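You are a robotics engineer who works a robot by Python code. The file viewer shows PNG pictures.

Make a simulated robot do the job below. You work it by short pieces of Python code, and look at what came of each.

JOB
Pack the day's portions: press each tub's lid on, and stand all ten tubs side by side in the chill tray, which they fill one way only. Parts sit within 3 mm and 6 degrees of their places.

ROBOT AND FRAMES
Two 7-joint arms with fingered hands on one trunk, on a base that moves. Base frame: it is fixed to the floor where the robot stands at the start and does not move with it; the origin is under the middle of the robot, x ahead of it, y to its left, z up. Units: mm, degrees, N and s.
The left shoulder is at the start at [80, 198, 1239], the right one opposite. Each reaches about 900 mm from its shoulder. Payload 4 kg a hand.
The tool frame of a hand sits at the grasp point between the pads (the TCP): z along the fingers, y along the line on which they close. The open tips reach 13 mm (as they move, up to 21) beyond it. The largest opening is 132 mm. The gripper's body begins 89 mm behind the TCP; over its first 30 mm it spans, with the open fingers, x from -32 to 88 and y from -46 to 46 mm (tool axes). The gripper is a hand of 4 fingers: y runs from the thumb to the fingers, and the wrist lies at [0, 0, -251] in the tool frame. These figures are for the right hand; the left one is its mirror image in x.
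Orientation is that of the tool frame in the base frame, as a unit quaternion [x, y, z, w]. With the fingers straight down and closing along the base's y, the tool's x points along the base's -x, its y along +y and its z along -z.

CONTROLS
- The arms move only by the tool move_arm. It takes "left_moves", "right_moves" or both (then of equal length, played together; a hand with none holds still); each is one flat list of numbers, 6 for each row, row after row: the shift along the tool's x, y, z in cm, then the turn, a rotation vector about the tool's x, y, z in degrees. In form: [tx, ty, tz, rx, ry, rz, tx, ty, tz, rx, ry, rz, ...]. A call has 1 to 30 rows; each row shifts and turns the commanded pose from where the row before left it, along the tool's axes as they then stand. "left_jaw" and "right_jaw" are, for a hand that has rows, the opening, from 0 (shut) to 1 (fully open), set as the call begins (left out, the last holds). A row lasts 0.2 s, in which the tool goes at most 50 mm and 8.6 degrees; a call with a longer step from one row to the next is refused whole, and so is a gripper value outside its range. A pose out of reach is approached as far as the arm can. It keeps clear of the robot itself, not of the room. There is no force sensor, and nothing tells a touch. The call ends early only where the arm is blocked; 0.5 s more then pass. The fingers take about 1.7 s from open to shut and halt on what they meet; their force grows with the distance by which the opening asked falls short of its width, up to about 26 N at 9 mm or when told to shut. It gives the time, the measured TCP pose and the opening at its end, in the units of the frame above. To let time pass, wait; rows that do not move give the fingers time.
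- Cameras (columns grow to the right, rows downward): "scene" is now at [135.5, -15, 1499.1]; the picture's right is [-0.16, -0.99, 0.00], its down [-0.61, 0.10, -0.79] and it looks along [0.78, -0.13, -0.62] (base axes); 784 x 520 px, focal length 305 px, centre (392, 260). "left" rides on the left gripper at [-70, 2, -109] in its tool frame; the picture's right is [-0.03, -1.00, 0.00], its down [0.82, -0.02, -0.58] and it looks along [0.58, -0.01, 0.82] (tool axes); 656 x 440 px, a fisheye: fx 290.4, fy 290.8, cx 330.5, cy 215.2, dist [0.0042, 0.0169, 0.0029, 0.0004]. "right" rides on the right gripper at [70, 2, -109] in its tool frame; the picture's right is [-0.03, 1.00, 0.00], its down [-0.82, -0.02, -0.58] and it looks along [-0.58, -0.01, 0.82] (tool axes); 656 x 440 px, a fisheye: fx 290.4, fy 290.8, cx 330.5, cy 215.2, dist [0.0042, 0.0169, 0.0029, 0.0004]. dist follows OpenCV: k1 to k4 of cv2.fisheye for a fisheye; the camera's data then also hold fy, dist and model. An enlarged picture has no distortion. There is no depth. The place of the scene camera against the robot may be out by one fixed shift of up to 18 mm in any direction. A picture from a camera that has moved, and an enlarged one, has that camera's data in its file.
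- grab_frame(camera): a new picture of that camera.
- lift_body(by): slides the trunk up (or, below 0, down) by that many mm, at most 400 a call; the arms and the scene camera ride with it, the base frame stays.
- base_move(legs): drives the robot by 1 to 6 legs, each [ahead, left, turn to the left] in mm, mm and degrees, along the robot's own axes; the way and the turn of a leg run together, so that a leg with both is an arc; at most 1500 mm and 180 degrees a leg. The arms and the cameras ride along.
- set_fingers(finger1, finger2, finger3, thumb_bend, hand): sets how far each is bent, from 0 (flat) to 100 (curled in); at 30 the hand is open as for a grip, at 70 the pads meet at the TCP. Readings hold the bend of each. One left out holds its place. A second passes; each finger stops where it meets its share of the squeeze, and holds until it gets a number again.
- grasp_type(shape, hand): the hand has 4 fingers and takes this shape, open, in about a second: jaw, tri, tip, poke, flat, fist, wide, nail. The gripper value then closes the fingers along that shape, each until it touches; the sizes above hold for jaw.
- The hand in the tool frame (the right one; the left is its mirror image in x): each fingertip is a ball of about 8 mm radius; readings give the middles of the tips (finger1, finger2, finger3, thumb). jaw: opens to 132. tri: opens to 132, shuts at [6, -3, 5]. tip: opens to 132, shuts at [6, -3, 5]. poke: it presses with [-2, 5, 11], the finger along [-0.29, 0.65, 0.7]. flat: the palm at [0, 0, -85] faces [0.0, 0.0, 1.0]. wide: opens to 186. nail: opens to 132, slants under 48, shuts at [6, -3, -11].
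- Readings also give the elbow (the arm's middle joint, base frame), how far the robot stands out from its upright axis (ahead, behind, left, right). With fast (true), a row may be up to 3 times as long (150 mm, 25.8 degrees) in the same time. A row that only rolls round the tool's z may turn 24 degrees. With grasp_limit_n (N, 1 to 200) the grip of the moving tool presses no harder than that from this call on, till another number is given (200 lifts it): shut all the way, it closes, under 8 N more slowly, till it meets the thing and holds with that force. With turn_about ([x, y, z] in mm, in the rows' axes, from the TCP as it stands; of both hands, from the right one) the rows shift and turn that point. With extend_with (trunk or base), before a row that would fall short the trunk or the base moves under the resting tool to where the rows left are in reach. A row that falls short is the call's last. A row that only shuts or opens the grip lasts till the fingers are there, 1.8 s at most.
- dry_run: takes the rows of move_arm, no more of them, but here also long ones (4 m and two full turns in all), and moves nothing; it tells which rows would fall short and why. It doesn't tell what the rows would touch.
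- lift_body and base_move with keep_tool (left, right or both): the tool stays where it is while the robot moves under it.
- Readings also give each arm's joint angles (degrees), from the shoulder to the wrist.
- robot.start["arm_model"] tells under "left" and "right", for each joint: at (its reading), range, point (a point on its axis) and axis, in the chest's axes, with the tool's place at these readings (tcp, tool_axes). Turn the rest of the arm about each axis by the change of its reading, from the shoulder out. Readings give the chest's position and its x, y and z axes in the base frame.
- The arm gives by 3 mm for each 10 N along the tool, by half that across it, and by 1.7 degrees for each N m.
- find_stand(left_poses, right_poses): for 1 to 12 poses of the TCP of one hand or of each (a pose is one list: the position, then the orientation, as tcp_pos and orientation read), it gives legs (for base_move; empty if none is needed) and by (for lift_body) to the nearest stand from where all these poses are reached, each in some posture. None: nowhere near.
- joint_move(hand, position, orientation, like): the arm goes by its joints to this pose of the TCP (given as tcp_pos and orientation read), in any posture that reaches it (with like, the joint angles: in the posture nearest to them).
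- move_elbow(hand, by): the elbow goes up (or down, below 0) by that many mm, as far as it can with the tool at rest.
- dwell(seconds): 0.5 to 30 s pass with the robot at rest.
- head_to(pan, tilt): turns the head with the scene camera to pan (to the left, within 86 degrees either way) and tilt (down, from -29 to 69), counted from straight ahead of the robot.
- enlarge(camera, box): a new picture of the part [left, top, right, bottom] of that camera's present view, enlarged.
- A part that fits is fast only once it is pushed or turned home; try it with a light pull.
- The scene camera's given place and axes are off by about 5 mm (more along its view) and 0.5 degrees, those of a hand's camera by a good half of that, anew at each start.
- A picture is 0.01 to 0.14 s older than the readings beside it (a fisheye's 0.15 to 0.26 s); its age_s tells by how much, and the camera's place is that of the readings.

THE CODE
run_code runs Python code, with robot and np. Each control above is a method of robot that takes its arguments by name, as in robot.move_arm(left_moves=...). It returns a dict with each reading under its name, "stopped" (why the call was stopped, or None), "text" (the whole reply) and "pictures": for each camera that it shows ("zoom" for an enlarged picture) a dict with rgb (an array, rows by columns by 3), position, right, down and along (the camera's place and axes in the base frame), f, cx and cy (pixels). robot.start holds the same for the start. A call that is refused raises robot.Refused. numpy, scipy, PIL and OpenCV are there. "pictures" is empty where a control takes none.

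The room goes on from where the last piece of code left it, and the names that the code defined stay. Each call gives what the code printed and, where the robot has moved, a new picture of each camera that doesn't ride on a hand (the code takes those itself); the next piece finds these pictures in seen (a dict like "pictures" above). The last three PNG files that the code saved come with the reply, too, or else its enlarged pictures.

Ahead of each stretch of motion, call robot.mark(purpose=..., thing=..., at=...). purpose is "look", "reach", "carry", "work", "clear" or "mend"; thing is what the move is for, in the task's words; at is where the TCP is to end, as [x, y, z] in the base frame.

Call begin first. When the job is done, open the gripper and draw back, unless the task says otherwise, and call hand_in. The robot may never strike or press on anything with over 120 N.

Request:
begin()

```text
The code runs in /workdir/runs/start0.
time_s: 0.0
left_tcp_pos: [429.8, 573.0, 986.0]
left_orientation: [0.0, 1.0, 0.0, -0.001]
left_gripper_width: 132.1
left_shape: jaw
left_bend: [30.0, 30.0, 30.0, 30.0]
left_fingertips: [[-18.5, 74.0, 5.3], [18.2, 73.6, 5.3], [17.9, -73.6, 4.8], [-18.6, -74.3, 4.5]]
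left_joint angles: [47.2, 20.1, 80.0, 14.1, 63.3, -151.7, 106.0]
left_elbow: [226.9, 355.1, 1144.5]
right_tcp_pos: [535.6, -149.2, 986.2]
right_orientation: [0.0, 1.0, -0.001, -0.001]
right_gripper_width: 131.9
right_shape: jaw
right_bend: [30.0, 30.0, 30.0, 30.0]
right_fingertips: [[18.0, 74.9, 4.8], [-18.1, 74.1, 4.9], [-18.1, -73.9, 5.1], [18.2, -73.5, 5.1]]
right_joint angles: [-5.9, 2.5, 94.5, 21.1, 105.7, 163.9, 21.6]
right_elbow: [248.2, -180.7, 1126.7]
trunk travel left (down, up): [-648.0, 192.0]
robot x, y, heading: [-0.0, -1.5, -0.0]
stands out: [594.0, 275.0, 656.0, 275.0]
chest position: [2.4, 0.7, 1237.6]
chest axes: [[1.0, 0.0, -0.0024], [0.0, 1.0, -0.0012], [0.0024, 0.0012, 1.0]]
head pan, tilt: [-9.3, 38.0]
at 0 s; pictures: scene
```

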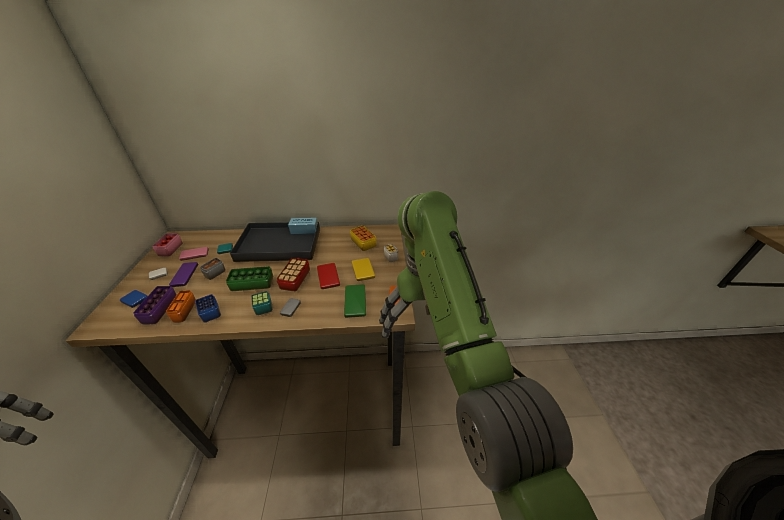

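```python
import pprint
print(robot.start.keys())
for k,v in robot.start.items():
    if k not in('pictures','text'): print(k, v)
p=robot.start['pictures']['scene']
print({k:v for k,v in p.items() if k!='rgb'})
r=robot.enlarge(camera='scene',box=[100,190,430,350])
print(r['text'])
```

```text
dict_keys(['stopped', 'text', 'time_s', 'left_tcp_pos', 'left_orientation', 'left_gripper_width', 'left_shape', 'left_bend', 'left_fingertips', 'left_joint angles', 'left_elbow', 'right_tcp_pos', 'right_orientation', 'right_gripper_width', 'right_shape', 'right_bend', 'right_fingertips', 'right_joint angles', 'right_elbow', 'trunk travel left (down, up)', 'robot x, y, heading', 'stands out', 'chest position', 'chest axes', 'head pan, tilt', 'pictures', 'arm_model'])
stopped None
time_s 0.0
left_tcp_pos [429.8, 573.0, 986.0]
left_orientation [0.0, 1.0, 0.0, -0.001]
left_gripper_width 132.1
left_shape jaw
left_bend [30.0, 30.0, 30.0, 30.0]
left_fingertips [[-18.5, 74.0, 5.3], [18.2, 73.6, 5.3], [17.9, -73.6, 4.8], [-18.6, -74.3, 4.5]]
left_joint angles [47.2, 20.1, 80.0, 14.1, 63.3, -151.7, 106.0]
left_elbow [226.9, 355.1, 1144.5]
right_tcp_pos [535.6, -149.2, 986.2]
right_orientation [0.0, 1.0, -0.001, -0.001]
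right_gripper_width 131.9
right_shape jaw
right_bend [30.0, 30.0, 30.0, 30.0]
right_fingertips [[18.0, 74.9, 4.8], [-18.1, 74.1, 4.9], [-18.1, -73.9, 5.1], [18.2, -73.5, 5.1]]
right_joint angles [-5.9, 2.5, 94.5, 21.1, 105.7, 163.9, 21.6]
right_elbow [248.2, -180.7, 1126.7]
trunk travel left (down, up) [-648.0, 192.0]
robot x, y, heading [-0.0, -1.5, -0.0]
stands out [594.0, 275.0, 656.0, 275.0]
chest position [2.4, 0.7, 1237.6]
chest axes [[1.0, 0.0, -0.0024], [0.0, 1.0, -0.0012], [0.0024, 0.0012, 1.0]]
head pan, tilt [-9.3, 38.0]
arm_model {'left': {'at': [47.2, 20.14, 80.02, 14.11, 63.26, -151.66, 106.03], 'range': [[-107.0, 107.0], [-66.0, 124.0], [-26.0, 95.0], [2.0, 147.0], [-164.0, 164.0], [-164.0, 164.0], [-172.0, 172.0]], 'point': [[76.8, 195.9, 100.6], [77.0, 196.0, 0.6], [116.7, 238.6, -157.0], [224.6, 355.2, -91.5], [295.1, 431.3, -83.9], [423.4, 570.0, 1.9], [423.7, 570.1, -68.1]], 'axis': [[-0.0024, -0.0012, 1.0], [0.7337, -0.6795, 0.0009], [0.7337, -0.6795, 0.0009], [0.7337, -0.6795, 0.0009], [-0.6184, -0.6683, -0.4134], [-0.2411, -0.8332, 0.4977], [-0.0038, -0.0018, 1.0]], 'slides': [False, False, False, False, False, False, False], 'tcp': [424.3, 570.5, -249.5], 'tool_axes': [[-1.0, 0.0001, -0.0038], [0.0001, 1.0, 0.0018], [0.0038, 0.0018, -1.0]]}, 'right': {'at': [-5.9, 2.51, 94.55, 21.09, 105.75, 163.94, 21.65], 'range': [[-107.0, 107.0], [-66.0, 124.0], [-26.0, 95.0], [2.0, 147.0], [-164.0, 164.0], [-164.0, 164.0], [-172.0, 172.0]], 'point': [[76.8, -199.2, 100.1], [77.0, -199.0, 0.1], [84.7, -198.1, -167.7], [246.0, -181.5, -110.9], [348.5, -170.9, -96.4], [530.3, -152.2, 2.0], [530.5, -152.1, -68.0]], 'axis': [[0.0024, 0.0012, -1.0], [0.1028, -0.9947, -0.001], [0.1028, -0.9947, -0.001], [0.1028, -0.9947, -0.001], [0.876, 0.0901, 0.4739], [0.8067, 0.3202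, -0.4967], [0.0038, 0.0014, -1.0]], 'slides': [False, False, False, False, False, False, False], 'tcp': [531.2, -151.8, -249.4], 'tool_axes': [[-1.0, 0.0, -0.0038], [0.0, 1.0, 0.0014], [0.0038, 0.0014, -1.0]]}}
{'position': array([ 135.5,  -15. , 1499.1]), 'right': array([-0.1624, -0.9867,  0.0016]), 'down': array([-0.6093,  0.099 , -0.7868]), 'along': array([ 0.7762, -0.1287, -0.6173]), 'f': 305.1, 'cx': 392.0, 'cy': 260.0, 'age_s': 0.045}
2.38 times; it has an f, cx and cy of its own
at 0 s; pictures: 002_zoom.png
```

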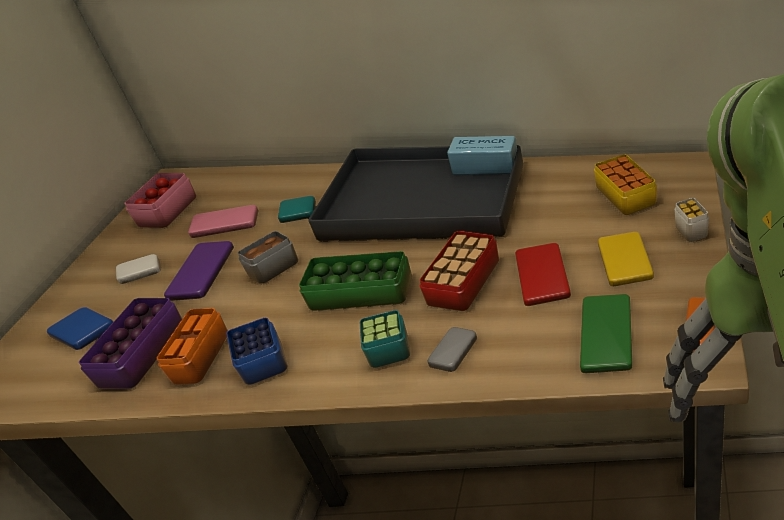

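```python
from PIL import Image
Z={}
for n,b in dict(a=[110,215,240,335],b=[215,205,345,290],c=[300,215,430,335]).items():
    r=robot.enlarge(camera='scene',box=b)
    Z[n]=r['pictures']['zoom']
    print({k:v for k,v in Z[n].items() if k!='rgb'},Z[n]['rgb'].shape)
```

```text
{'position': array([ 135.5,  -15. , 1499.1]), 'right': array([-0.1624, -0.9867,  0.0016]), 'down': array([-0.6093,  0.099 , -0.7868]), 'along': array([ 0.7762, -0.1287, -0.6173]), 'f': 1322.2, 'cx': 1332.3, 'cy': 195.0, 'age_s': 0.045} (520, 784, 3)
{'position': array([ 135.5,  -15. , 1499.1]), 'right': array([-0.1624, -0.9867,  0.0016]), 'down': array([-0.6093,  0.099 , -0.7868]), 'along': array([ 0.7762, -0.1287, -0.6173]), 'f': 1840.1, 'cx': 1067.4, 'cy': 335.4, 'age_s': 0.045} (520, 784, 3)
{'position': array([ 135.5,  -15. , 1499.1]), 'right': array([-0.1624, -0.9867,  0.0016]), 'down': array([-0.6093,  0.099 , -0.7868]), 'along': array([ 0.7762, -0.1287, -0.6173]), 'f': 1322.2, 'cx': 509.0, 'cy': 195.0, 'age_s': 0.045} (520, 784, 3)
at 0 s; pictures: 003_zoom.png, 004_zoom.png, 005_zoom.png
```

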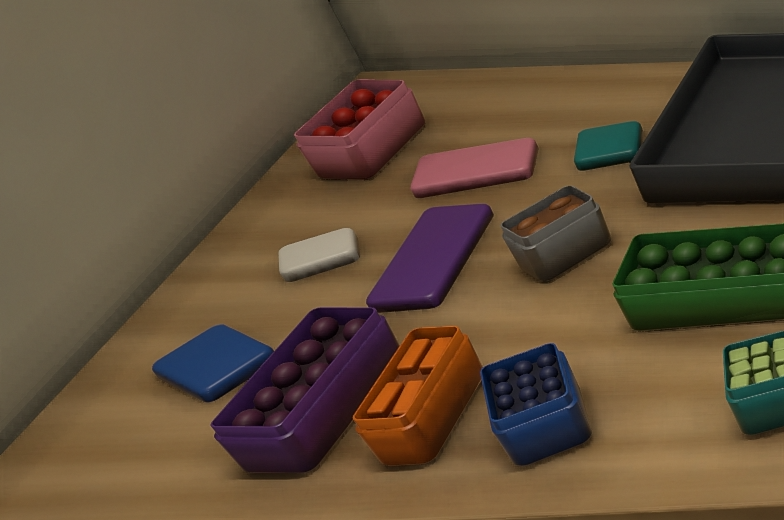

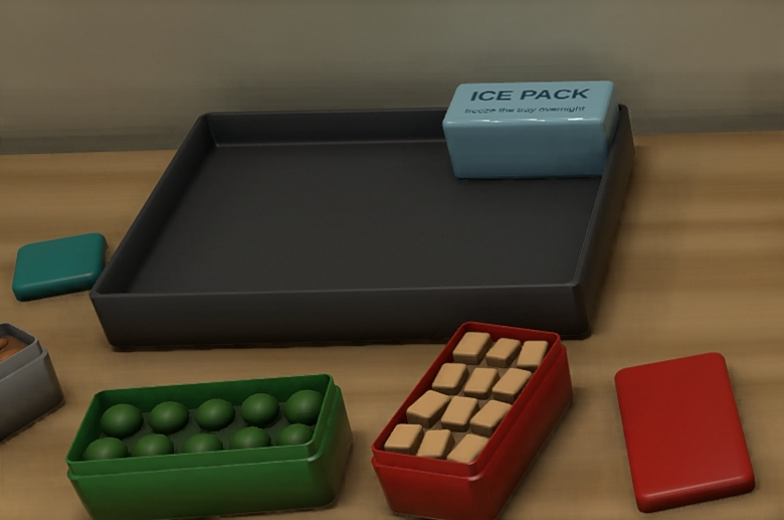

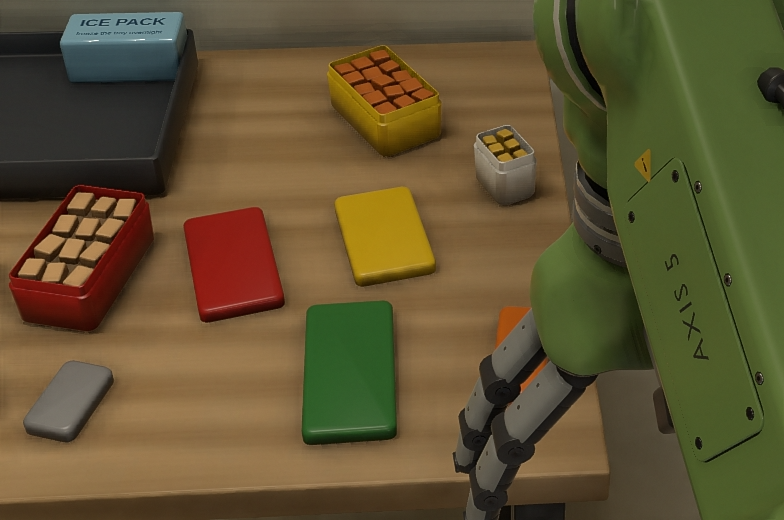

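```python
import cv2, json
from scipy.spatial.transform import Rotation as Rot
from scipy.optimize import least_squares
np.set_printoptions(precision=1,suppress=True,linewidth=160)
def camR(p):
    M=np.array([p['right'],p['down'],p['along']],float).T
    u,s,vt=np.linalg.svd(M); return u@vt
def ray(p,u,v):
    if 'dist' in p and p.get('dist') is not None:
        K=np.array([[p['f'],0,p['cx']],[0,p.get('fy',p['f']),p['cy']],[0,0,1.]])
        x=(u-p['cx'])/p['f']; y=(v-p['cy'])/p.get('fy',p['f'])
        td=np.hypot(x,y); k=p['dist']; t=td
        for _ in range(20):
            t=t-(t*(1+k[0]*t**2+k[1]*t**4+k[2]*t**6+k[3]*t**8)-td)/(1+3*k[0]*t**2+5*k[1]*t**4+7*k[2]*t**6+9*k[3]*t**8)
        d=np.array([x/max(td,1e-9)*np.sin(t),y/max(td,1e-9)*np.sin(t),np.cos(t)])
    else:
        d=np.array([(u-p['cx'])/p['f'],(v-p['cy'])/p['f'],1.])
    d=camR(p)@d
    return d/np.linalg.norm(d)
def onz(p,u,v,z):
    d=ray(p,u,v); o=np.array(p['position'],float); return o+d*(z-o[2])/d[2]
def proj(p,X):
    X=np.atleast_2d(np.array(X,float)); c=(X-np.array(p['position']))@camR(p)
    if 'dist' in p and p.get('dist') is not None:
        r=np.hypot(c[:,0],c[:,1]); t=np.arctan2(r,c[:,2]); k=p['dist']
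        td=t*(1+k[0]*t**2+k[1]*t**4+k[2]*t**6+k[3]*t**8); s=td/np.maximum(r,1e-9)
        return np.c_[p['cx']+p['f']*c[:,0]*s,p['cy']+p.get('fy',p['f'])*c[:,1]*s]
    return np.c_[p['cx']+p['f']*c[:,0]/c[:,2],p['cy']+p['f']*c[:,1]/c[:,2]]
P0=robot.start['pictures']['scene']
print('leg feet',onz(P0,397,445,0),onz(P0,211,457,0),onz(P0,241,373,0),onz(P0,391,365,0))
print('wall floor',onz(P0,300,358,0),onz(P0,550,346,0),onz(P0,180,515,0))
for z in (700,750,800,850):
    print(z,[onz(P0,u,v,z) for u,v in [(66,341),(413,323),(165,230),(402,224)]])
r=robot.enlarge(camera='scene',box=[40,300,440,480])
for c in ('left','right'):
    r=robot.grab_frame(camera=c); print({k:v for k,v in r['pictures'][c].items() if k!='rgb'})
    Image.fromarray(r['pictures'][c]['rgb']).save(c+'.png')
```

```text
leg feet [ 689.  -131.3    0. ] [773.2 677.9   0. ] [1175.4  638.2    0. ] [1092.7 -169.3    0. ]
wall floor [1219.5  330.5    0. ] [ 1066.1 -1109.2     0. ] [581.7 736.5   0. ]
700 [array([896.1, 903.8, 700. ]), array([ 790.7, -195.6,  700. ]), array([1548.7,  864.7,  700. ]), array([1419.7, -278.2,  700. ])]
750 [array([848.5, 846.4, 750. ]), array([ 749.7, -184.3,  750. ]), array([1460.3,  809.7,  750. ]), array([1339.4, -261.8,  750. ])]
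800 [array([800.9, 788.9, 800. ]), array([ 708.7, -173. ,  800. ]), array([1371.8,  754.7,  800. ]), array([1259. , -245.3,  800. ])]
850 [array([753.3, 731.4, 850. ]), array([ 667.7, -161.7,  850. ]), array([1283.4,  699.6,  850. ]), array([1178.7, -228.8,  850. ])]
{'position': array([ 498.5,  575.7, 1094.2]), 'right': array([ 0., -1.,  0.]), 'down': array([-0.8, -0. ,  0.6]), 'along': array([-0.6, -0. , -0.8]), 'f': 290.4, 'cx': 330.5, 'cy': 215.2, 'fy': 290.8, 'dist': array([0., 0., 0., 0.]), 'model': 'fisheye', 'age_s': 0.215}
{'position': array([ 466.4, -145.7, 1095.8]), 'right': array([ 0.,  1., -0.]), 'down': array([ 0.8, -0. ,  0.6]), 'along': array([ 0.6, -0. , -0.8]), 'f': 290.4, 'cx': 330.5, 'cy': 215.2, 'fy': 290.8, 'dist': array([0., 0., 0., 0.]), 'model': 'fisheye', 'age_s': 0.165}
at 0 s; pictures: left.png, right.png
```

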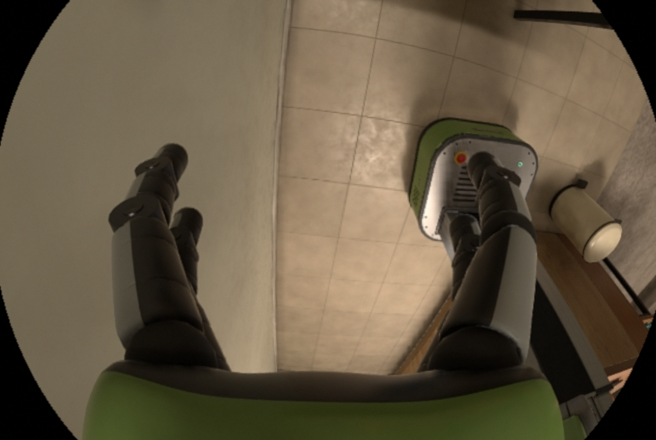

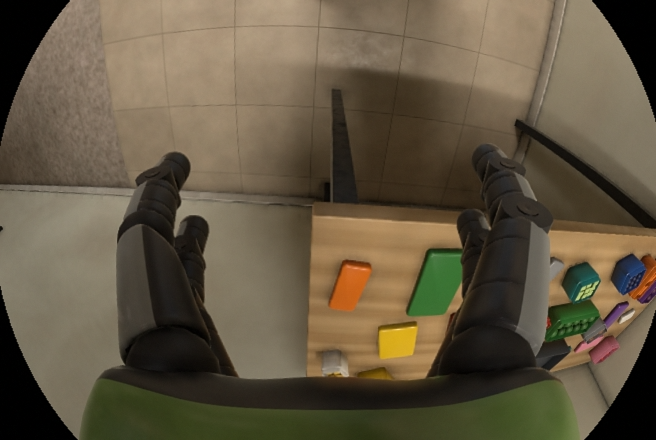

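```python
np.set_printoptions(precision=3,suppress=True,linewidth=160)
def tri(obs):
    A=np.zeros((3,3));b=np.zeros(3)
    for p,u,v in obs:
        d=ray(p,u,v);M=np.eye(3)-np.outer(d,d);A+=M;b+=M@np.array(p['position'])
    X=np.linalg.solve(A,b)
    return X,[np.linalg.norm(np.cross(X-p['position'],ray(p,u,v))) for p,u,v in obs]
PR=robot.grab_frame(camera='right')['pictures']['right']
print({k:v for k,v in PR.items() if k!='rgb'})
r=robot.enlarge(camera='right',box=[290,180,500,400]);ZR=r['pictures']['zoom']
print({k:v for k,v in ZR.items() if k!='rgb'})
print(tri([(PR,313,202),(P0,413,323)]))
```

```text
{'position': array([ 466.4, -145.7, 1095.8]), 'right': array([ 0.026,  1.   , -0.001]), 'down': array([ 0.816, -0.021,  0.577]), 'along': array([ 0.577, -0.016, -0.817]), 'f': 290.4, 'cx': 330.5, 'cy': 215.2, 'fy': 290.8, 'dist': array([0.004, 0.017, 0.003, 0.   ]), 'model': 'fisheye', 'age_s': 0.165}
{'position': array([ 466.4, -145.7, 1095.8]), 'right': array([ 0.026,  1.   , -0.001]), 'down': array([ 0.816, -0.021,  0.577]), 'along': array([ 0.577, -0.016, -0.817]), 'f': 670.5, 'cx': 123.3, 'cy': 91.8, 'age_s': 0.165}
(array([ 562.45 , -146.512,  963.355]), [np.float64(15.007763767565981), np.float64(15.007763767565867)])
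at 0 s; pictures: 010_zoom.png
```

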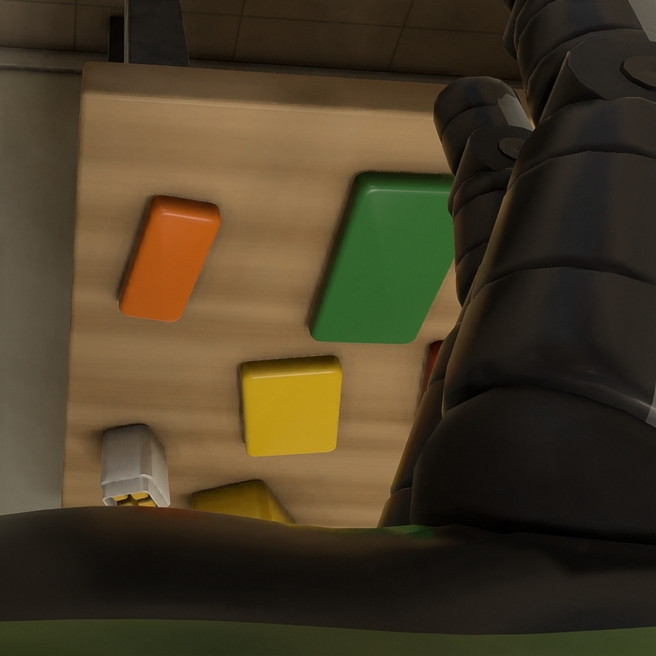

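```python
C=Z['c']
print('yellow far-right',tri([(ZR,248,455),(C,408,187)]))
print('yellow far-left',tri([(ZR,336,452),(C,335,196)]))
print('green far-right',tri([(ZR,312,340),(C,391,302)]))
print('green far-left',tri([(ZR,413,342),(C,306,305)]))
r=robot.enlarge(camera='right',box=[536,230,656,380]);ZR2=r['pictures']['zoom']
```

```text
yellow far-right (array([972.546, -69.766, 849.018]), [np.float64(3.2162633460120187), np.float64(3.21626334601193)])
yellow far-left (array([956.612, -10.641, 857.374]), [np.float64(5.038537904734019), np.float64(5.038537904734128)])
green far-right (array([831.208, -43.191, 853.344]), [np.float64(5.51353459390075), np.float64(5.513534593900764)])
green far-left (array([831.271,  16.54 , 857.356]), [np.float64(6.809667513597421), np.float64(6.809667513597469)])
at 0 s; pictures: 011_zoom.png
```

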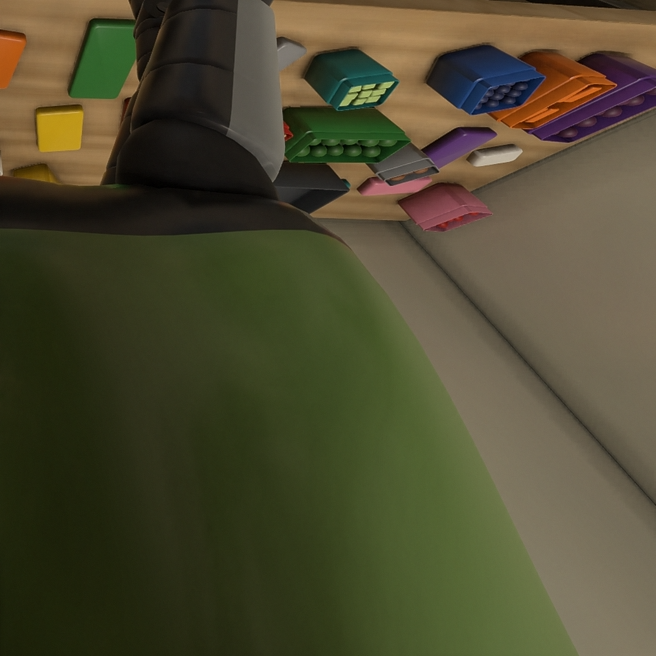

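```python
def topview(pics,z,x0,x1,y0,y1,s=1.0,grid=50):
    # image: up=+x, left=+y
    xs=np.arange(x1,x0,-1/s); ys=np.arange(y1,y0,-1/s)
    X,Y=np.meshgrid(xs,ys,indexing='ij'); W=np.c_[X.ravel(),Y.ravel(),np.full(X.size,z)]
    out=np.zeros(X.shape+(3,),np.uint8)
    for p in pics:
        uv=proj(p,W).astype(np.float32); u=uv[:,0].reshape(X.shape); v=uv[:,1].reshape(X.shape)
        h,w=p['rgb'].shape[:2]; m=(u>=0)&(u<w-1)&(v>=0)&(v<h-1)
        im=cv2.remap(np.ascontiguousarray(p['rgb']),u,v,cv2.INTER_CUBIC); out[m]=im[m]
    if grid:
        o=out.copy()
        for x in np.arange(np.ceil(x0/grid)*grid,x1,grid):
            r=int(round((x1-x)*s)); cv2.line(o,(0,r),(o.shape[1],r),(255,255,255),1); cv2.putText(out,str(int(x)),(2,r-2),0,0.4,(255,255,0),1)
        for y in np.arange(np.ceil(y0/grid)*grid,y1,grid):
            c=int(round((y1-y)*s)); cv2.line(o,(c,0),(c,o.shape[0]),(255,255,255),1); cv2.putText(out,str(int(y)),(c+2,12),0,0.4,(255,255,0),1)
        out=cv2.addWeighted(out,0.8,o,0.2,0)
    return out
Image.fromarray(topview([P0,Z['a'],Z['b'],Z['c']],850,600,1400,-300,850,1.1)).save('top.png')
for n in range(1): print(robot.find_stand(right_poses=[[1150,0,950,0,1,0,0],[1150,300,950,0,1,0,0],[800,-100,900,0,1,0,0]])['text'])
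```

```text
legs: [[600.0, 375.0, 0.0]]
by: 0.0
at 0 s; pictures: scene, top.png
```

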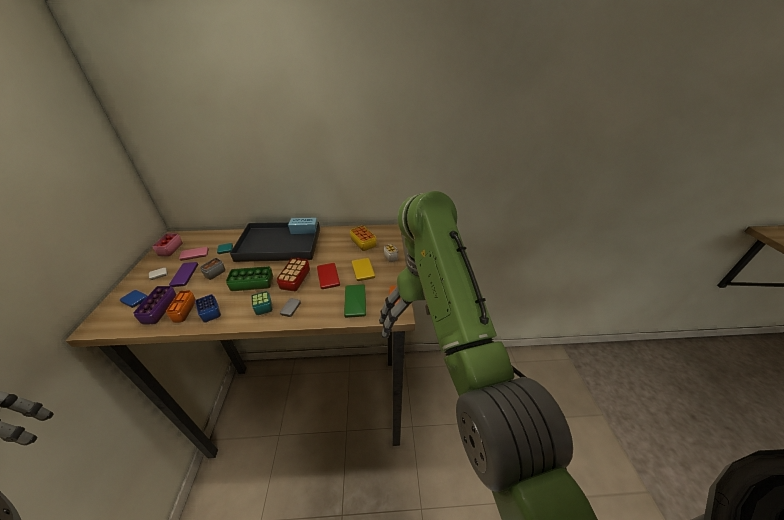

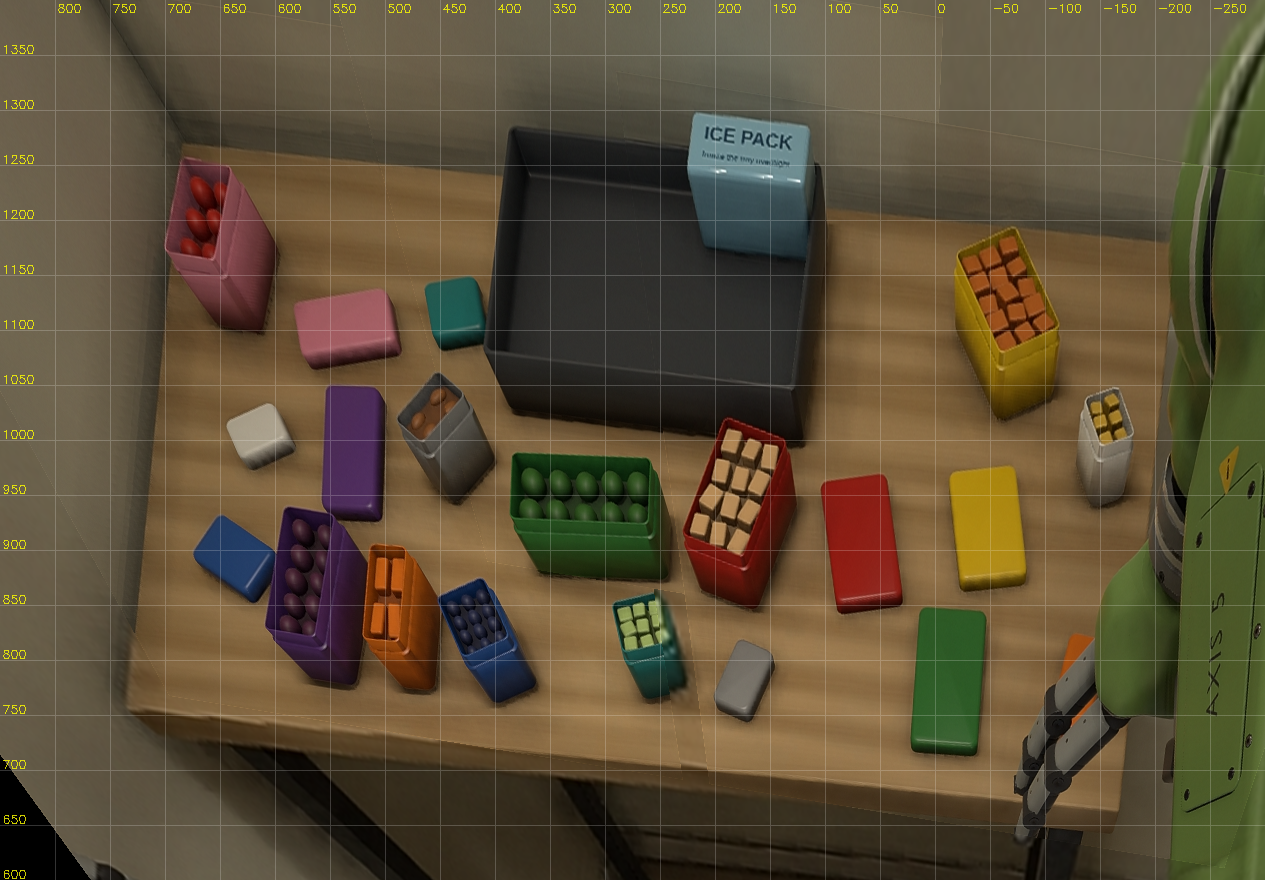

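```python
PL=robot.grab_frame(camera='left')['pictures']['left']
r=robot.enlarge(camera='left',box=[380,90,656,440]);ZL=r['pictures']['zoom']
print('wall foot',[onz(PL,u,v,0) for u,v in [(292,5),(281,120),(275,250),(276,360)]])
print('wall foot scene',[onz(P0,u,v,0) for u,v in [(180,515),(205,450),(232,378)]])
```

```text
wall foot [array([611.005, 708.68 ,   0.   ]), array([172.782, 756.519,   0.   ]), array([-500.32 ,  831.466,    0.   ]), array([-1758.079,   967.132,     0.   ])]
wall foot scene [array([581.686, 736.536,   0.   ]), array([806.816, 712.389,  -0.   ]), array([1152.374,  679.027,    0.   ])]
at 0 s; pictures: 015_zoom.png
```

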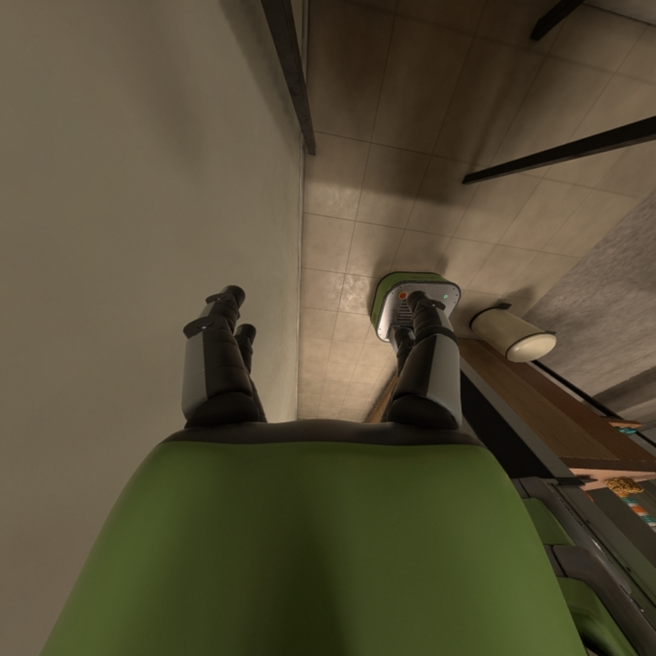

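```python
AM=robot.start['arm_model']
def fk_chest(h,q,allpts=False):
    m=AM[h];R=np.eye(3);t=np.zeros(3);pts=[]
    for i in range(7):
        a=np.array(m['axis'][i]);a=a/np.linalg.norm(a);p=np.array(m['point'][i])
        pts.append(R@p+t)
        Ri=Rot.from_rotvec(a*np.radians(q[i]-m['at'][i])).as_matrix()
        t=t+R@(p-Ri@p);R=R@Ri
    T=np.array(m['tool_axes']).T
    if allpts: return R@np.array(m['tcp'])+t,R@T,np.array(pts)
    return R@np.array(m['tcp'])+t,R@T
def Rdown(yaw):
    return Rot.from_euler('z',yaw,degrees=True).as_matrix()@np.diag([-1.,1,-1])
def ik(h,p,R,q0,w=0.02):
    m=AM[h];lo=np.array(m['range'])[:,0]+0.5;hi=np.array(m['range'])[:,1]-0.5
    q0=np.clip(q0,lo+.01,hi-.01)
    def f(q):
        pp,RR=fk_chest(h,q)
        return np.r_[pp-p,Rot.from_matrix(RR@R.T).as_rotvec()*300,w*(q-q0)]
    s=least_squares(f,q0,bounds=(lo,hi),max_nfev=60)
    return s.x,np.linalg.norm(s.fun[:6])
import time
t=time.time()
for dz in (-380,-330,-280,-230,-180):
    out=[]
    for r_ in (100,150,200,250,300,400,500,550,600,620,640,660):
        best=1e9
        for q0 in (AM['right']['at'],[0,60,30,30,60,110,20],[0,-30,90,100,20,90,0]):
            q,e=ik('right',np.array([77+r_,-199,dz]),Rdown(0),np.array(q0,float),0.002)
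            best=min(best,e)
            if e<1:break
        out.append(round(best))
    print(dz,out)
print(time.time()-t)
```

```text
-380 [0, 1, 0, 0, 0, 0, 0, 0, 0, 0, 4, 20]
-330 [35, 37, 29, 7, 9, 0, 0, 0, 0, 0, 0, 14]
-280 [76, 72, 65, 43, 45, 21, 0, 0, 0, 0, 0, 10]
-230 [81, 107, 101, 80, 80, 55, 0, 0, 0, 0, 0, 10]
-180 [74, 114, 134, 115, 114, 82, 2, 0, 0, 0, 0, 13]
11.550610542297363
at 0 s; pictures: none, as the robot has not moved
```

```python
j2,j3,j4=np.meshgrid(np.arange(-65,124,1.5),np.arange(-25,94.5,1.5),np.arange(3,146,1.5),indexing='ij')
t1=np.radians(-90+j2+0.1);t2=t1+np.radians(j3+12.2);t3=t2+np.radians(j4-18.85)
rr=168*np.cos(t1)+171.8*np.cos(t2)+307.3*np.cos(t3);zz=168*np.sin(t1)+171.8*np.sin(t2)+307.3*np.sin(t3)
ok=(np.degrees(t3)<20)&(np.degrees(t3)>-85)
for dz in range(-560,-230,20):
    m=ok&(abs(zz-251-dz)<3)&(rr>0)
    r_=np.sort(rr[m]); g=np.where(np.diff(r_)>15)[0]
    print(dz,round(r_.min()),round(r_.max()),[(round(r_[i]),round(r_[i+1])) for i in g])
```

```text
-560 0 569 []
-540 1 580 []
-520 0 590 []
-500 18 598 []
-480 36 606 []
-460 51 613 []
-440 65 620 []
-420 73 625 []
-400 83 630 []
-380 201 634 []
-360 240 638 []
-340 367 641 []
-320 405 644 []
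-300 430 645 []
-280 449 646 []
-260 464 647 []
-240 475 647 []
at 0 s; pictures: none, as the robot has not moved
```

```python
th=np.radians(-5.9);U=np.array([np.cos(th),np.sin(th)]);V=np.array([-np.sin(th),np.cos(th)]);O=np.array([710,285.])
items=dict(greenL=(780,-10),greyL=(780,175),orangeL=(775,-125),tealT=(788,250),blueT=(790,392),orangeT=(815,470),purpleT=(830,540),blueL=(885,635),whiteL=(1000,610),pinkT=(1140,625),pinkL=(1095,533),tealL=(1108,437),greyT=(972,432),purpleL=(980,527),greenT=(900,300),redT=(900,165),redL=(900,68),yellowL=(915,-47),yellowT=(1065,-65),whiteT=(965,-152),trayFL=(1215,340),trayFR=(1140,140),trayFM=(1205,240))
uv={k:(np.dot(np.array(v)-O,U),np.dot(np.array(v)-O,V)) for k,v in items.items()}
def quat(R): return list(Rot.from_matrix(R).as_quat())
for k,(u,v) in uv.items():
    s=f'{k:8s} u={u:5.0f} v={v:5.0f} '
    for h in('left','right'):
        for u0 in (130,170,210):
            z=860 if k.endswith('L') and not k.startswith('tray') else 900
            r=robot.find_stand(**{h+'_poses':[[u+u0,v,z-110]+quat(Rdown(0)),[u+u0,v,970-110]+quat(Rdown(0))]})
            s+=f"{h[0]}{u0}:{'ok' if (r['legs']==[] and r['by']==0) else ('by%d'%r['by'] if r['legs']==[] else '--'):6s} "
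    print(s)
```

```text
greenL   u=  100 v= -286 l130:--     l170:--     l210:--     r130:--     r170:by100  r210:by100  
greyL    u=   81 v= -102 l130:by100  l170:by100  l210:by100  r130:ok     r170:ok     r210:ok     
orangeL  u=  107 v= -401 l130:--     l170:--     l210:--     r130:by100  r170:by100  r210:by100  
tealT    u=   81 v=  -27 l130:ok     l170:ok     l210:ok     r130:ok     r170:ok     r210:ok     
blueT    u=   69 v=  115 l130:by100  l170:ok     l210:ok     r130:ok     r170:ok     r210:ok     
orangeT  u=   85 v=  195 l130:by100  l170:ok     l210:ok     r130:ok     r170:ok     r210:ok     
purpleT  u=   93 v=  266 l130:--     l170:by100  l210:by100  r130:--     r170:--     r210:--     
blueL    u=  138 v=  366 l130:by100  l170:by100  l210:ok     r130:--     r170:--     r210:--     
whiteL   u=  255 v=  353 l130:ok     l170:ok     l210:ok     r130:--     r170:--     r210:--     
pinkT    u=  393 v=  382 l130:ok     l170:--     l210:--     r130:--     r170:--     r210:--     
pinkL    u=  357 v=  286 l130:ok     l170:ok     l210:by-100 r130:--     r170:--     r210:--     
tealL    u=  380 v=  192 l130:ok     l170:by-100 l210:--     r130:--     r170:--     r210:--     
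greyT    u=  246 v=  173 l130:ok     l170:ok     l210:ok     r130:ok     r170:by-100 r210:--     
purpleL  u=  244 v=  268 l130:by100  l170:ok     l210:ok     r130:--     r170:--     r210:--     
greenT   u=  187 v=   34 l130:ok     l170:ok     l210:ok     r130:ok     r170:ok     r210:ok     
redT     u=  201 v= -100 l130:by100  l170:by100  l210:ok     r130:ok     r170:ok     r210:ok     
redL     u=  211 v= -196 l130:--     l170:--     l210:--     r130:ok     r170:ok     r210:ok     
yellowL  u=  238 v= -309 l130:--     l170:--     l210:--     r130:ok     r170:ok     r210:ok     
yellowT  u=  389 v= -312 l130:--     l170:--     l210:--     r130:ok     r170:by-100 r210:--     
whiteT   u=  299 v= -408 l130:--     l170:--     l210:--     r130:ok     r170:ok     r210:ok     
trayFL   u=  497 v=  107 l130:--     l170:--     l210:--     r130:--     r170:--     r210:--     
trayFR   u=  443 v= -100 l130:--     l170:--     l210:--     r130:by-100 r170:--     r210:--     
trayFM   u=  497 v=    6 l130:--     l170:--     l210:--     r130:--     r170:--     r210:--
at 0 s; pictures: scene
```

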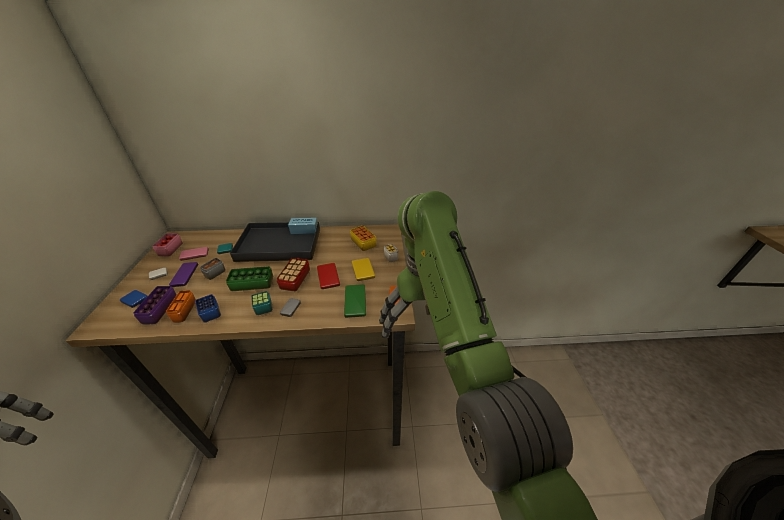

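```python
ST=dict(robot.start)
def pose(h,st=None):
    st=st or ST
    return np.array(st[h+'_tcp_pos'],float),Rot.from_quat(st[h+'_orientation']).as_matrix()
def rowto(p0,R0,p1,R1):
    return list(R0.T@(np.array(p1)-p0)/10)+list(Rot.from_matrix(R0.T@R1).as_rotvec(degrees=True))
p0,R0=pose('right')
for tgt in [(660,-199,790),(680,-199,790),(700,-199,790),(630,0,790),(650,0,790),(630,100,790),(240,-286,750),(220,-400,750),(220,-102,750),(220,-27,750),(220,195,790),(220,195,860),(390,353,750)]:
    r=robot.dry_run(right_moves=rowto(p0,R0,tgt,Rdown(0)))
    print(tgt,r['text'][:400].replace('\n',' | '))
print(r.keys())
```

```text
(660, -199, 790) every row is in reach | right fingertips at the last pose, as now bent (base frame): [[642.0, -126.0, 786.0], [678.0, -126.0, 786.0], [678.0, -274.0, 786.0], [642.0, -274.0, 786.0]]
(680, -199, 790) every row is in reach | right fingertips at the last pose, as now bent (base frame): [[662.0, -126.0, 786.0], [698.0, -126.0, 786.0], [698.0, -274.0, 786.0], [662.0, -274.0, 786.0]]
(700, -199, 790) right hand would fall short: row 1 (row 1: the arm is stretched; short by 4.0 mm and 0.0 degrees; the last pose is in reach with the trunk moved by -50.0 mm; with extend_with the robot looks for a place from which the rows are in reach) | right fingertips at the last pose, as now bent (base frame): [[682.0, -126.0, 786.0], [718.0, -126.0, 786.0], [718.0, -274.0, 786.0], [682.0, -274.0, 786.0]]
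(630, 0, 790) every row is in reach | right fingertips at the last pose, as now bent (base frame): [[612.0, 73.0, 787.0], [648.0, 73.0, 787.0], [648.0, -75.0, 786.0], [612.0, -75.0, 786.0]]
(650, 0, 790) every row is in reach | right fingertips at the last pose, as now bent (base frame): [[632.0, 73.0, 787.0], [668.0, 73.0, 787.0], [668.0, -75.0, 786.0], [632.0, -75.0, 786.0]]
(630, 100, 790) right hand would fall short: row 1 (row 1: the arm is stretched; short by 8.0 mm and 0.0 degrees; the last pose is in reach with the trunk moved by -50.0 mm; with extend_with the robot looks for a place from which the rows are in reach) | right fingertips at the last pose, as now bent (base frame): [[612.0, 173.0, 787.0], [648.0, 173.0, 787.0], [648.0, 25.0, 787.0], [612.0, 25.0, 787.0]]
(240, -286, 750) right hand would fall short: row 1 (row 1: joint 3, 6 at its end (1 is at the shoulder); short by 389.0 mm and 0.0 degrees; no clear posture reaches the last pose from here; it does with the base 71.0 mm ahead and 71.0 to the left; it does with the tool turned by [-11.0, 11.0, 0.0] degrees about the base axes; with extend_with the robot looks for a place from which the rows are in reach) | right fin
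(220, -400, 750) right hand would fall short: row 1 (row 1: joint 3, 6 at its end (1 is at the shoulder); short by 454.0 mm and 0.0 degrees; another posture of the arm reaches the last pose; with extend_with the robot looks for a place from which the rows are in reach) | right fingertips at the last pose, as now bent (base frame): [[202.0, -327.0, 745.0], [238.0, -327.0, 745.0], [238.0, -475.0, 745.0], [202.0, -475.
(220, -102, 750) right hand would fall short: row 1 (row 1: joint 3, 6 at its end (1 is at the shoulder); short by 383.0 mm and 0.0 degrees; another posture of the arm reaches the last pose; with extend_with the robot looks for a place from which the rows are in reach) | right fingertips at the last pose, as now bent (base frame): [[202.0, -29.0, 746.0], [238.0, -29.0, 746.0], [238.0, -177.0, 745.0], [202.0, -177.0,
(220, -27, 750) right hand would fall short: row 1 (row 1: joint 3, 6 at its end (1 is at the shoulder); short by 399.0 mm and 0.0 degrees; another posture of the arm reaches the last pose; with extend_with the robot looks for a place from which the rows are in reach) | right fingertips at the last pose, as now bent (base frame): [[202.0, 46.0, 746.0], [238.0, 46.0, 746.0], [238.0, -102.0, 746.0], [202.0, -102.0, 7
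(220, 195, 790) right hand would fall short: row 1 (row 1: joint 3, 6 at its end (1 is at the shoulder); short by 484.0 mm and 0.0 degrees; another posture of the arm reaches the last pose; with extend_with the robot looks for a place from which the rows are in reach) | right fingertips at the last pose, as now bent (base frame): [[202.0, 268.0, 786.0], [238.0, 268.0, 786.0], [238.0, 120.0, 786.0], [202.0, 120.0, 7
(220, 195, 860) right hand would fall short: row 1 (row 1: joint 3, 6 at its end (1 is at the shoulder); short by 472.0 mm and 0.0 degrees; another posture of the arm reaches the last pose; with extend_with the robot looks for a place from which the rows are in reach) | right fingertips at the last pose, as now bent (base frame): [[201.0, 268.0, 856.0], [237.0, 268.0, 856.0], [237.0, 120.0, 856.0], [201.0, 120.0, 8
(390, 353, 750) right hand would fall short: row 1 (row 1: the arm is stretched; short by 35.0 mm and 0.0 degrees; the last pose is in reach with the trunk moved by -100.0 mm; with extend_with the robot looks for a place from which the rows are in reach) | right fingertips at the last pose, as now bent (base frame): [[372.0, 426.0, 747.0], [408.0, 426.0, 747.0], [408.0, 278.0, 747.0], [372.0, 278.0, 747.0]]
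dict_keys(['stopped', 'text', 'right hand would fall short', 'right fingertips at the last pose, as now bent (base frame)', 'pictures'])
at 0 s; pictures: scene
```

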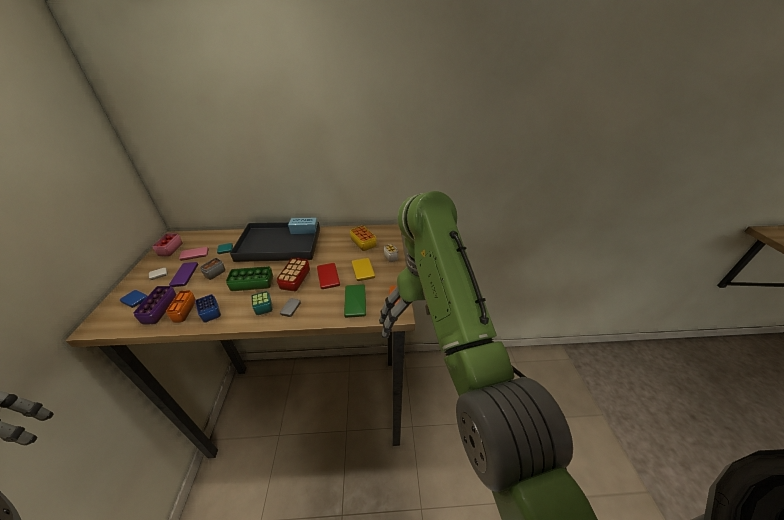

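```python
from scipy.spatial.transform import Slerp
from scipy.interpolate import PchipInterpolator
def upd(r):
    for k,v in r.items():
        if k not in('pictures','text'): ST[k]=v
    return r
def yaw_of(R):
    return np.degrees(np.arctan2(-R[0,1],R[1,1]))
def blend(pts,rad):
    # polyline with rounded corners -> dense points
    pts=[np.array(p,float) for p in pts];out=[pts[0]]
    for i in range(1,len(pts)-1):
        a,b,c=pts[i-1],pts[i],pts[i+1]
        la,lc=np.linalg.norm(b-a),np.linalg.norm(c-b)
        rr_=rad[i-1] if hasattr(rad,'__len__') else rad
        ra=min(rr_,la*(0.999 if i==1 else 0.5));rc=min(rr_,lc*(0.999 if i==len(pts)-2 else 0.5))
        s=b+(a-b)/max(la,1e-9)*ra;e=b+(c-b)/max(lc,1e-9)*rc
        out+=list(np.linspace(out[-1],s,30)[1:])
        out+=[(1-t)**2*s+2*t*(1-t)*b+t*t*e for t in np.linspace(0,1,30)[1:]]
    out+=list(np.linspace(out[-1],pts[-1],30)[1:])
    return np.array(out)
def mkpath(p0,R0,wps,R1=None,dyaw=None,rad=40,turn=(0,1),v=42,w=8.0,n=None,ease=True):
    """poses along a rounded polyline; the turn runs over the share turn of the length"""
    D=blend([p0]+list(wps),rad);s=np.r_[0,np.cumsum(np.linalg.norm(np.diff(D,axis=0),axis=1))]
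    L=max(s[-1],1e-6); sg=np.linspace(0,1,400)
    Pd=np.array([np.interp(sg*L,s,D[:,i]) for i in range(3)]).T
    if R1 is None:R1=R0
    if dyaw is None: dyaw=(yaw_of(R1)-yaw_of(R0)+180)%360-180
    Rz=lambda a:Rot.from_euler('z',a,degrees=True).as_matrix()
    rest=Rot.from_matrix(R0.T@Rz(-dyaw)@R1).as_rotvec()
    ang=np.hypot(dyaw,np.degrees(np.linalg.norm(rest)))
    f=np.clip((sg-turn[0])/(turn[1]-turn[0]),0,1)
    dt=np.maximum(np.diff(sg)*L/v,np.diff(f)*ang/w);T=np.r_[0,np.cumsum(dt)]
    m=int(np.ceil(T[-1]+(1.0 if ease else 0)));m=max(m,1)
    if n is not None:m=max(m,n)
    wt=np.ones(m)
    if ease and m>=3: wt[0]=0.55;wt[-1]=0.45
    tt=np.cumsum(wt)/wt.sum()*T[-1]
    out=[]
    for t in tt:
        g=np.interp(t,T,sg) if T[-1]>0 else 1.;ff=np.interp(g,sg,f)
        out.append((np.array([np.interp(g,sg,Pd[:,i]) for i in range(3)]),Rz(dyaw*ff)@R0@Rot.from_rotvec(rest*ff).as_matrix()))
    return out
def rows_of(p0,R0,poses):
    rows=[]
    for p,R in poses:
        rows+=rowto(p0,R0,p,R);p0,R0=np.array(p,float),R
    return [float(x) for x in rows]
def show(r,hs=('left','right')):
    print('t',r.get('time_s'),'stopped',r.get('stopped'))
    for h in hs:
        p,R=pose(h,r);print(' ',h,p,'yaw %.2f'%yaw_of(R),'zax',R[:,2],'w',r[h+'_gripper_width'],'q',r[h+'_joint angles'])
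    print('  base',r['robot x, y, heading'],'chest',r['chest position'])
pl,Rl=pose('left');pr,Rr=pose('right')
A=mkpath(pl,Rl,[(400,480,880),(300,320,865)],Rdown(0),rad=80,n=14)
B=mkpath(pr,Rr,[(480,-270,880),(200,-480,865)],Rdown(-20),rad=80,n=14)
print(len(A),len(B))
print(robot.dry_run(left_moves=rows_of(pl,Rl,A),right_moves=rows_of(pr,Rr,B))['text'])
```

```text
14 14
left hand would fall short: row 10, 11, 12, 13, 14 (row 10: the arm would meet the robot's body; short by 5.0 mm and 0.0 degrees; the last pose is in reach with the trunk moved by 50.0 mm; with extend_with the robot looks for a place from which the rows are in reach)
right hand would fall short: row 9, 10, 11, 12, 13, 14 (row 9: the arm would meet the robot's body; short by 30.0 mm and 1.0 degrees; another posture of the arm reaches the last pose; with extend_with the robot looks for a place from which the rows are in reach)
left fingertips at the last pose, as now bent (base frame): [[317.0, 393.0, 860.0], [281.0, 393.0, 860.0], [280.0, 245.0, 860.0], [316.0, 245.0, 860.0]]
right fingertips at the last pose, as now bent (base frame): [[208.0, -405.0, 860.0], [241.0, -418.0, 860.0], [191.0, -557.0, 860.0], [157.0, -544.0, 860.0]]
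at 0 s; pictures: scene
```

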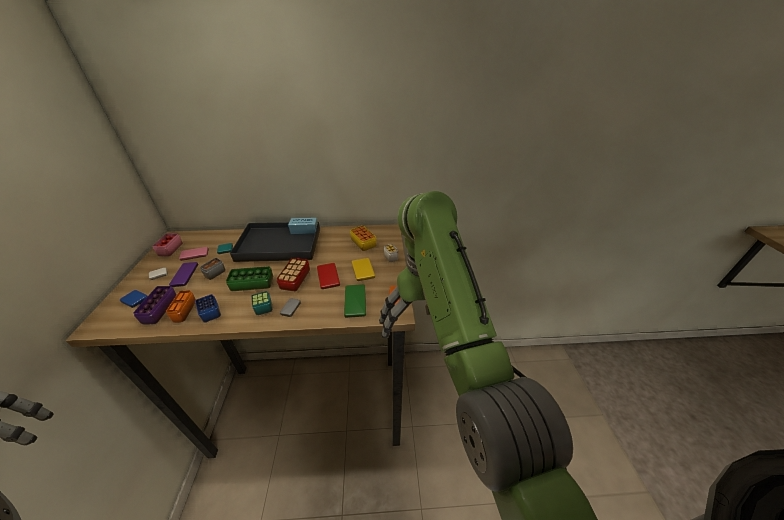

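```python
def feas(h,p,yaw):
    p0,R0=pose(h)
    t=robot.dry_run(**{h+'_moves':rowto(p0,R0,p,Rdown(yaw))})['text']
    if 'every row is in reach' in t: return '#'
    if 'another posture' in t: return '+'
    return '.'
t=time.time()
ys=list(range(-500,401,75))
for z in (858-150,965-150):
    print('z',z,ys)
    for x in (400,330,280,230):
        print(x,' '.join(feas('right',(x,y,z),0)+feas('right',(x,y,z),90) for y in ys))
    print(time.time()-t)
```

```text
z 708 [-500, -425, -350, -275, -200, -125, -50, 25, 100, 175, 250, 325, 400]
400 ## ## ## ## ## ## ## ## ## ## ## .. ..
330 ## ## ## #+ ## ## ## ## ## ## ## ## ..
280 ## ## #+ ++ ## ## ## ## ## ## ## ## ..
230 ++ ++ ++ .. ++ ++ +# ## ## ## ## ## ..
8.220420122146606
z 815 [-500, -425, -350, -275, -200, -125, -50, 25, 100, 175, 250, 325, 400]
400 ## ## ## ## ## ## ## ## ## ## ## ## ..
330 ++ ++ ++ ++ ++ ++ ++ ## ## ## ## ## ..
280 ++ ++ ++ .. ++ ++ ++ ++ ++ ++ ++ .. ..
230 ++ ++ .. .. ++ ++ ++ ++ ++ ++ .. .. ..
17.329429149627686
at 0 s; pictures: scene
```

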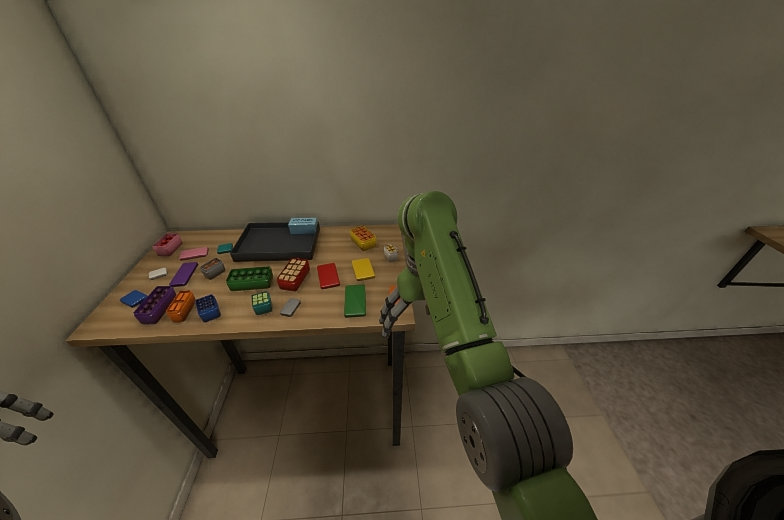

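```python
for lt,rt in [((350,325,835),(300,-500,835)),((330,325,830),(260,-520,830))]:
    A=mkpath(pl,Rl,[(420,480,860),lt],Rdown(0),rad=80,n=14)
    B=mkpath(pr,Rr,[(490,-290,860),rt],Rdown(0),rad=80,n=14)
    print(len(A),len(B))
    print(robot.dry_run(left_moves=rows_of(pl,Rl,A),right_moves=rows_of(pr,Rr,B))['text'])
```

```text
14 14
left hand would fall short: row 12 (row 12: the arm would meet the robot's body; short by 9.0 mm and 0.0 degrees; another posture of the arm reaches the last pose; with extend_with the robot looks for a place from which the rows are in reach)
left fingertips at the last pose, as now bent (base frame): [[366.0, 398.0, 830.0], [330.0, 398.0, 830.0], [330.0, 250.0, 830.0], [366.0, 250.0, 830.0]]
right fingertips at the last pose, as now bent (base frame): [[281.0, -427.0, 830.0], [317.0, -427.0, 830.0], [317.0, -575.0, 830.0], [281.0, -575.0, 830.0]]
14 14
left hand would fall short: row 12 (row 12: the arm would meet the robot's body; short by 6.0 mm and 0.0 degrees; another posture of the arm reaches the last pose; with extend_with the robot looks for a place from which the rows are in reach)
left fingertips at the last pose, as now bent (base frame): [[347.0, 398.0, 825.0], [311.0, 398.0, 825.0], [311.0, 250.0, 825.0], [347.0, 250.0, 825.0]]
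right fingertips at the last pose, as now bent (base frame): [[242.0, -447.0, 825.0], [278.0, -447.0, 825.0], [278.0, -595.0, 825.0], [242.0, -595.0, 825.0]]
at 0 s; pictures: scene
```

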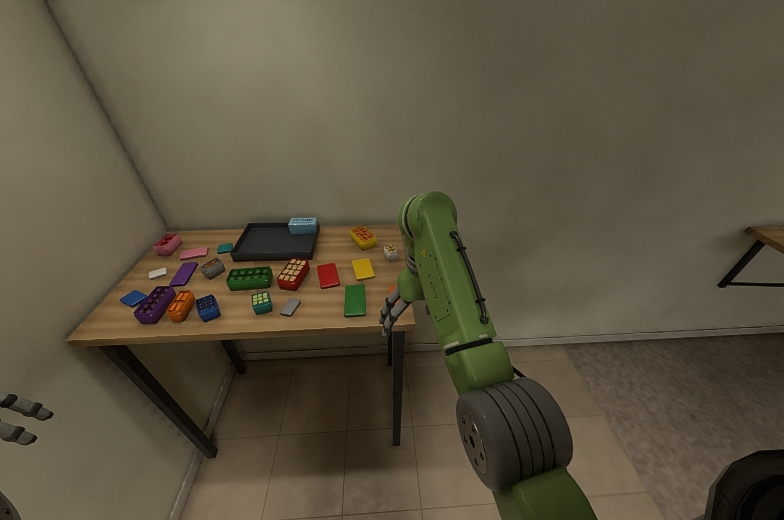

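```python
for mid,lt,rt in [((430,470,835),(345,320,825),(280,-510,830)),((440,440,840),(360,320,825),(280,-510,830))]:
    A=mkpath(pl,Rl,[mid,lt],Rdown(0),rad=80,n=11)
    B=mkpath(pr,Rr,[(490,-290,860),rt],Rdown(0),rad=80,n=11)
    n=max(len(A),len(B));A=mkpath(pl,Rl,[mid,lt],Rdown(0),rad=80,n=n)
    print(len(A),len(B))
    print(robot.dry_run(left_moves=rows_of(pl,Rl,A),right_moves=rows_of(pr,Rr,B))['text'])
```

```text
13 13
left hand would fall short: row 12 (row 12: the arm would meet the robot's body; short by 17.0 mm and 0.0 degrees; another posture of the arm reaches the last pose; with extend_with the robot looks for a place from which the rows are in reach)
left fingertips at the last pose, as now bent (base frame): [[362.0, 393.0, 820.0], [326.0, 393.0, 820.0], [326.0, 245.0, 820.0], [362.0, 245.0, 820.0]]
right fingertips at the last pose, as now bent (base frame): [[262.0, -437.0, 825.0], [298.0, -437.0, 825.0], [298.0, -585.0, 825.0], [262.0, -585.0, 825.0]]
13 13
left hand would fall short: row 13 (row 13: the arm would meet the robot's body; short by 11.0 mm and 0.0 degrees; another posture of the arm reaches the last pose; with extend_with the robot looks for a place from which the rows are in reach)
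left fingertips at the last pose, as now bent (base frame): [[377.0, 393.0, 820.0], [341.0, 393.0, 820.0], [341.0, 245.0, 820.0], [377.0, 245.0, 820.0]]
right fingertips at the last pose, as now bent (base frame): [[262.0, -437.0, 825.0], [298.0, -437.0, 825.0], [298.0, -585.0, 825.0], [262.0, -585.0, 825.0]]
at 0 s; pictures: scene
```

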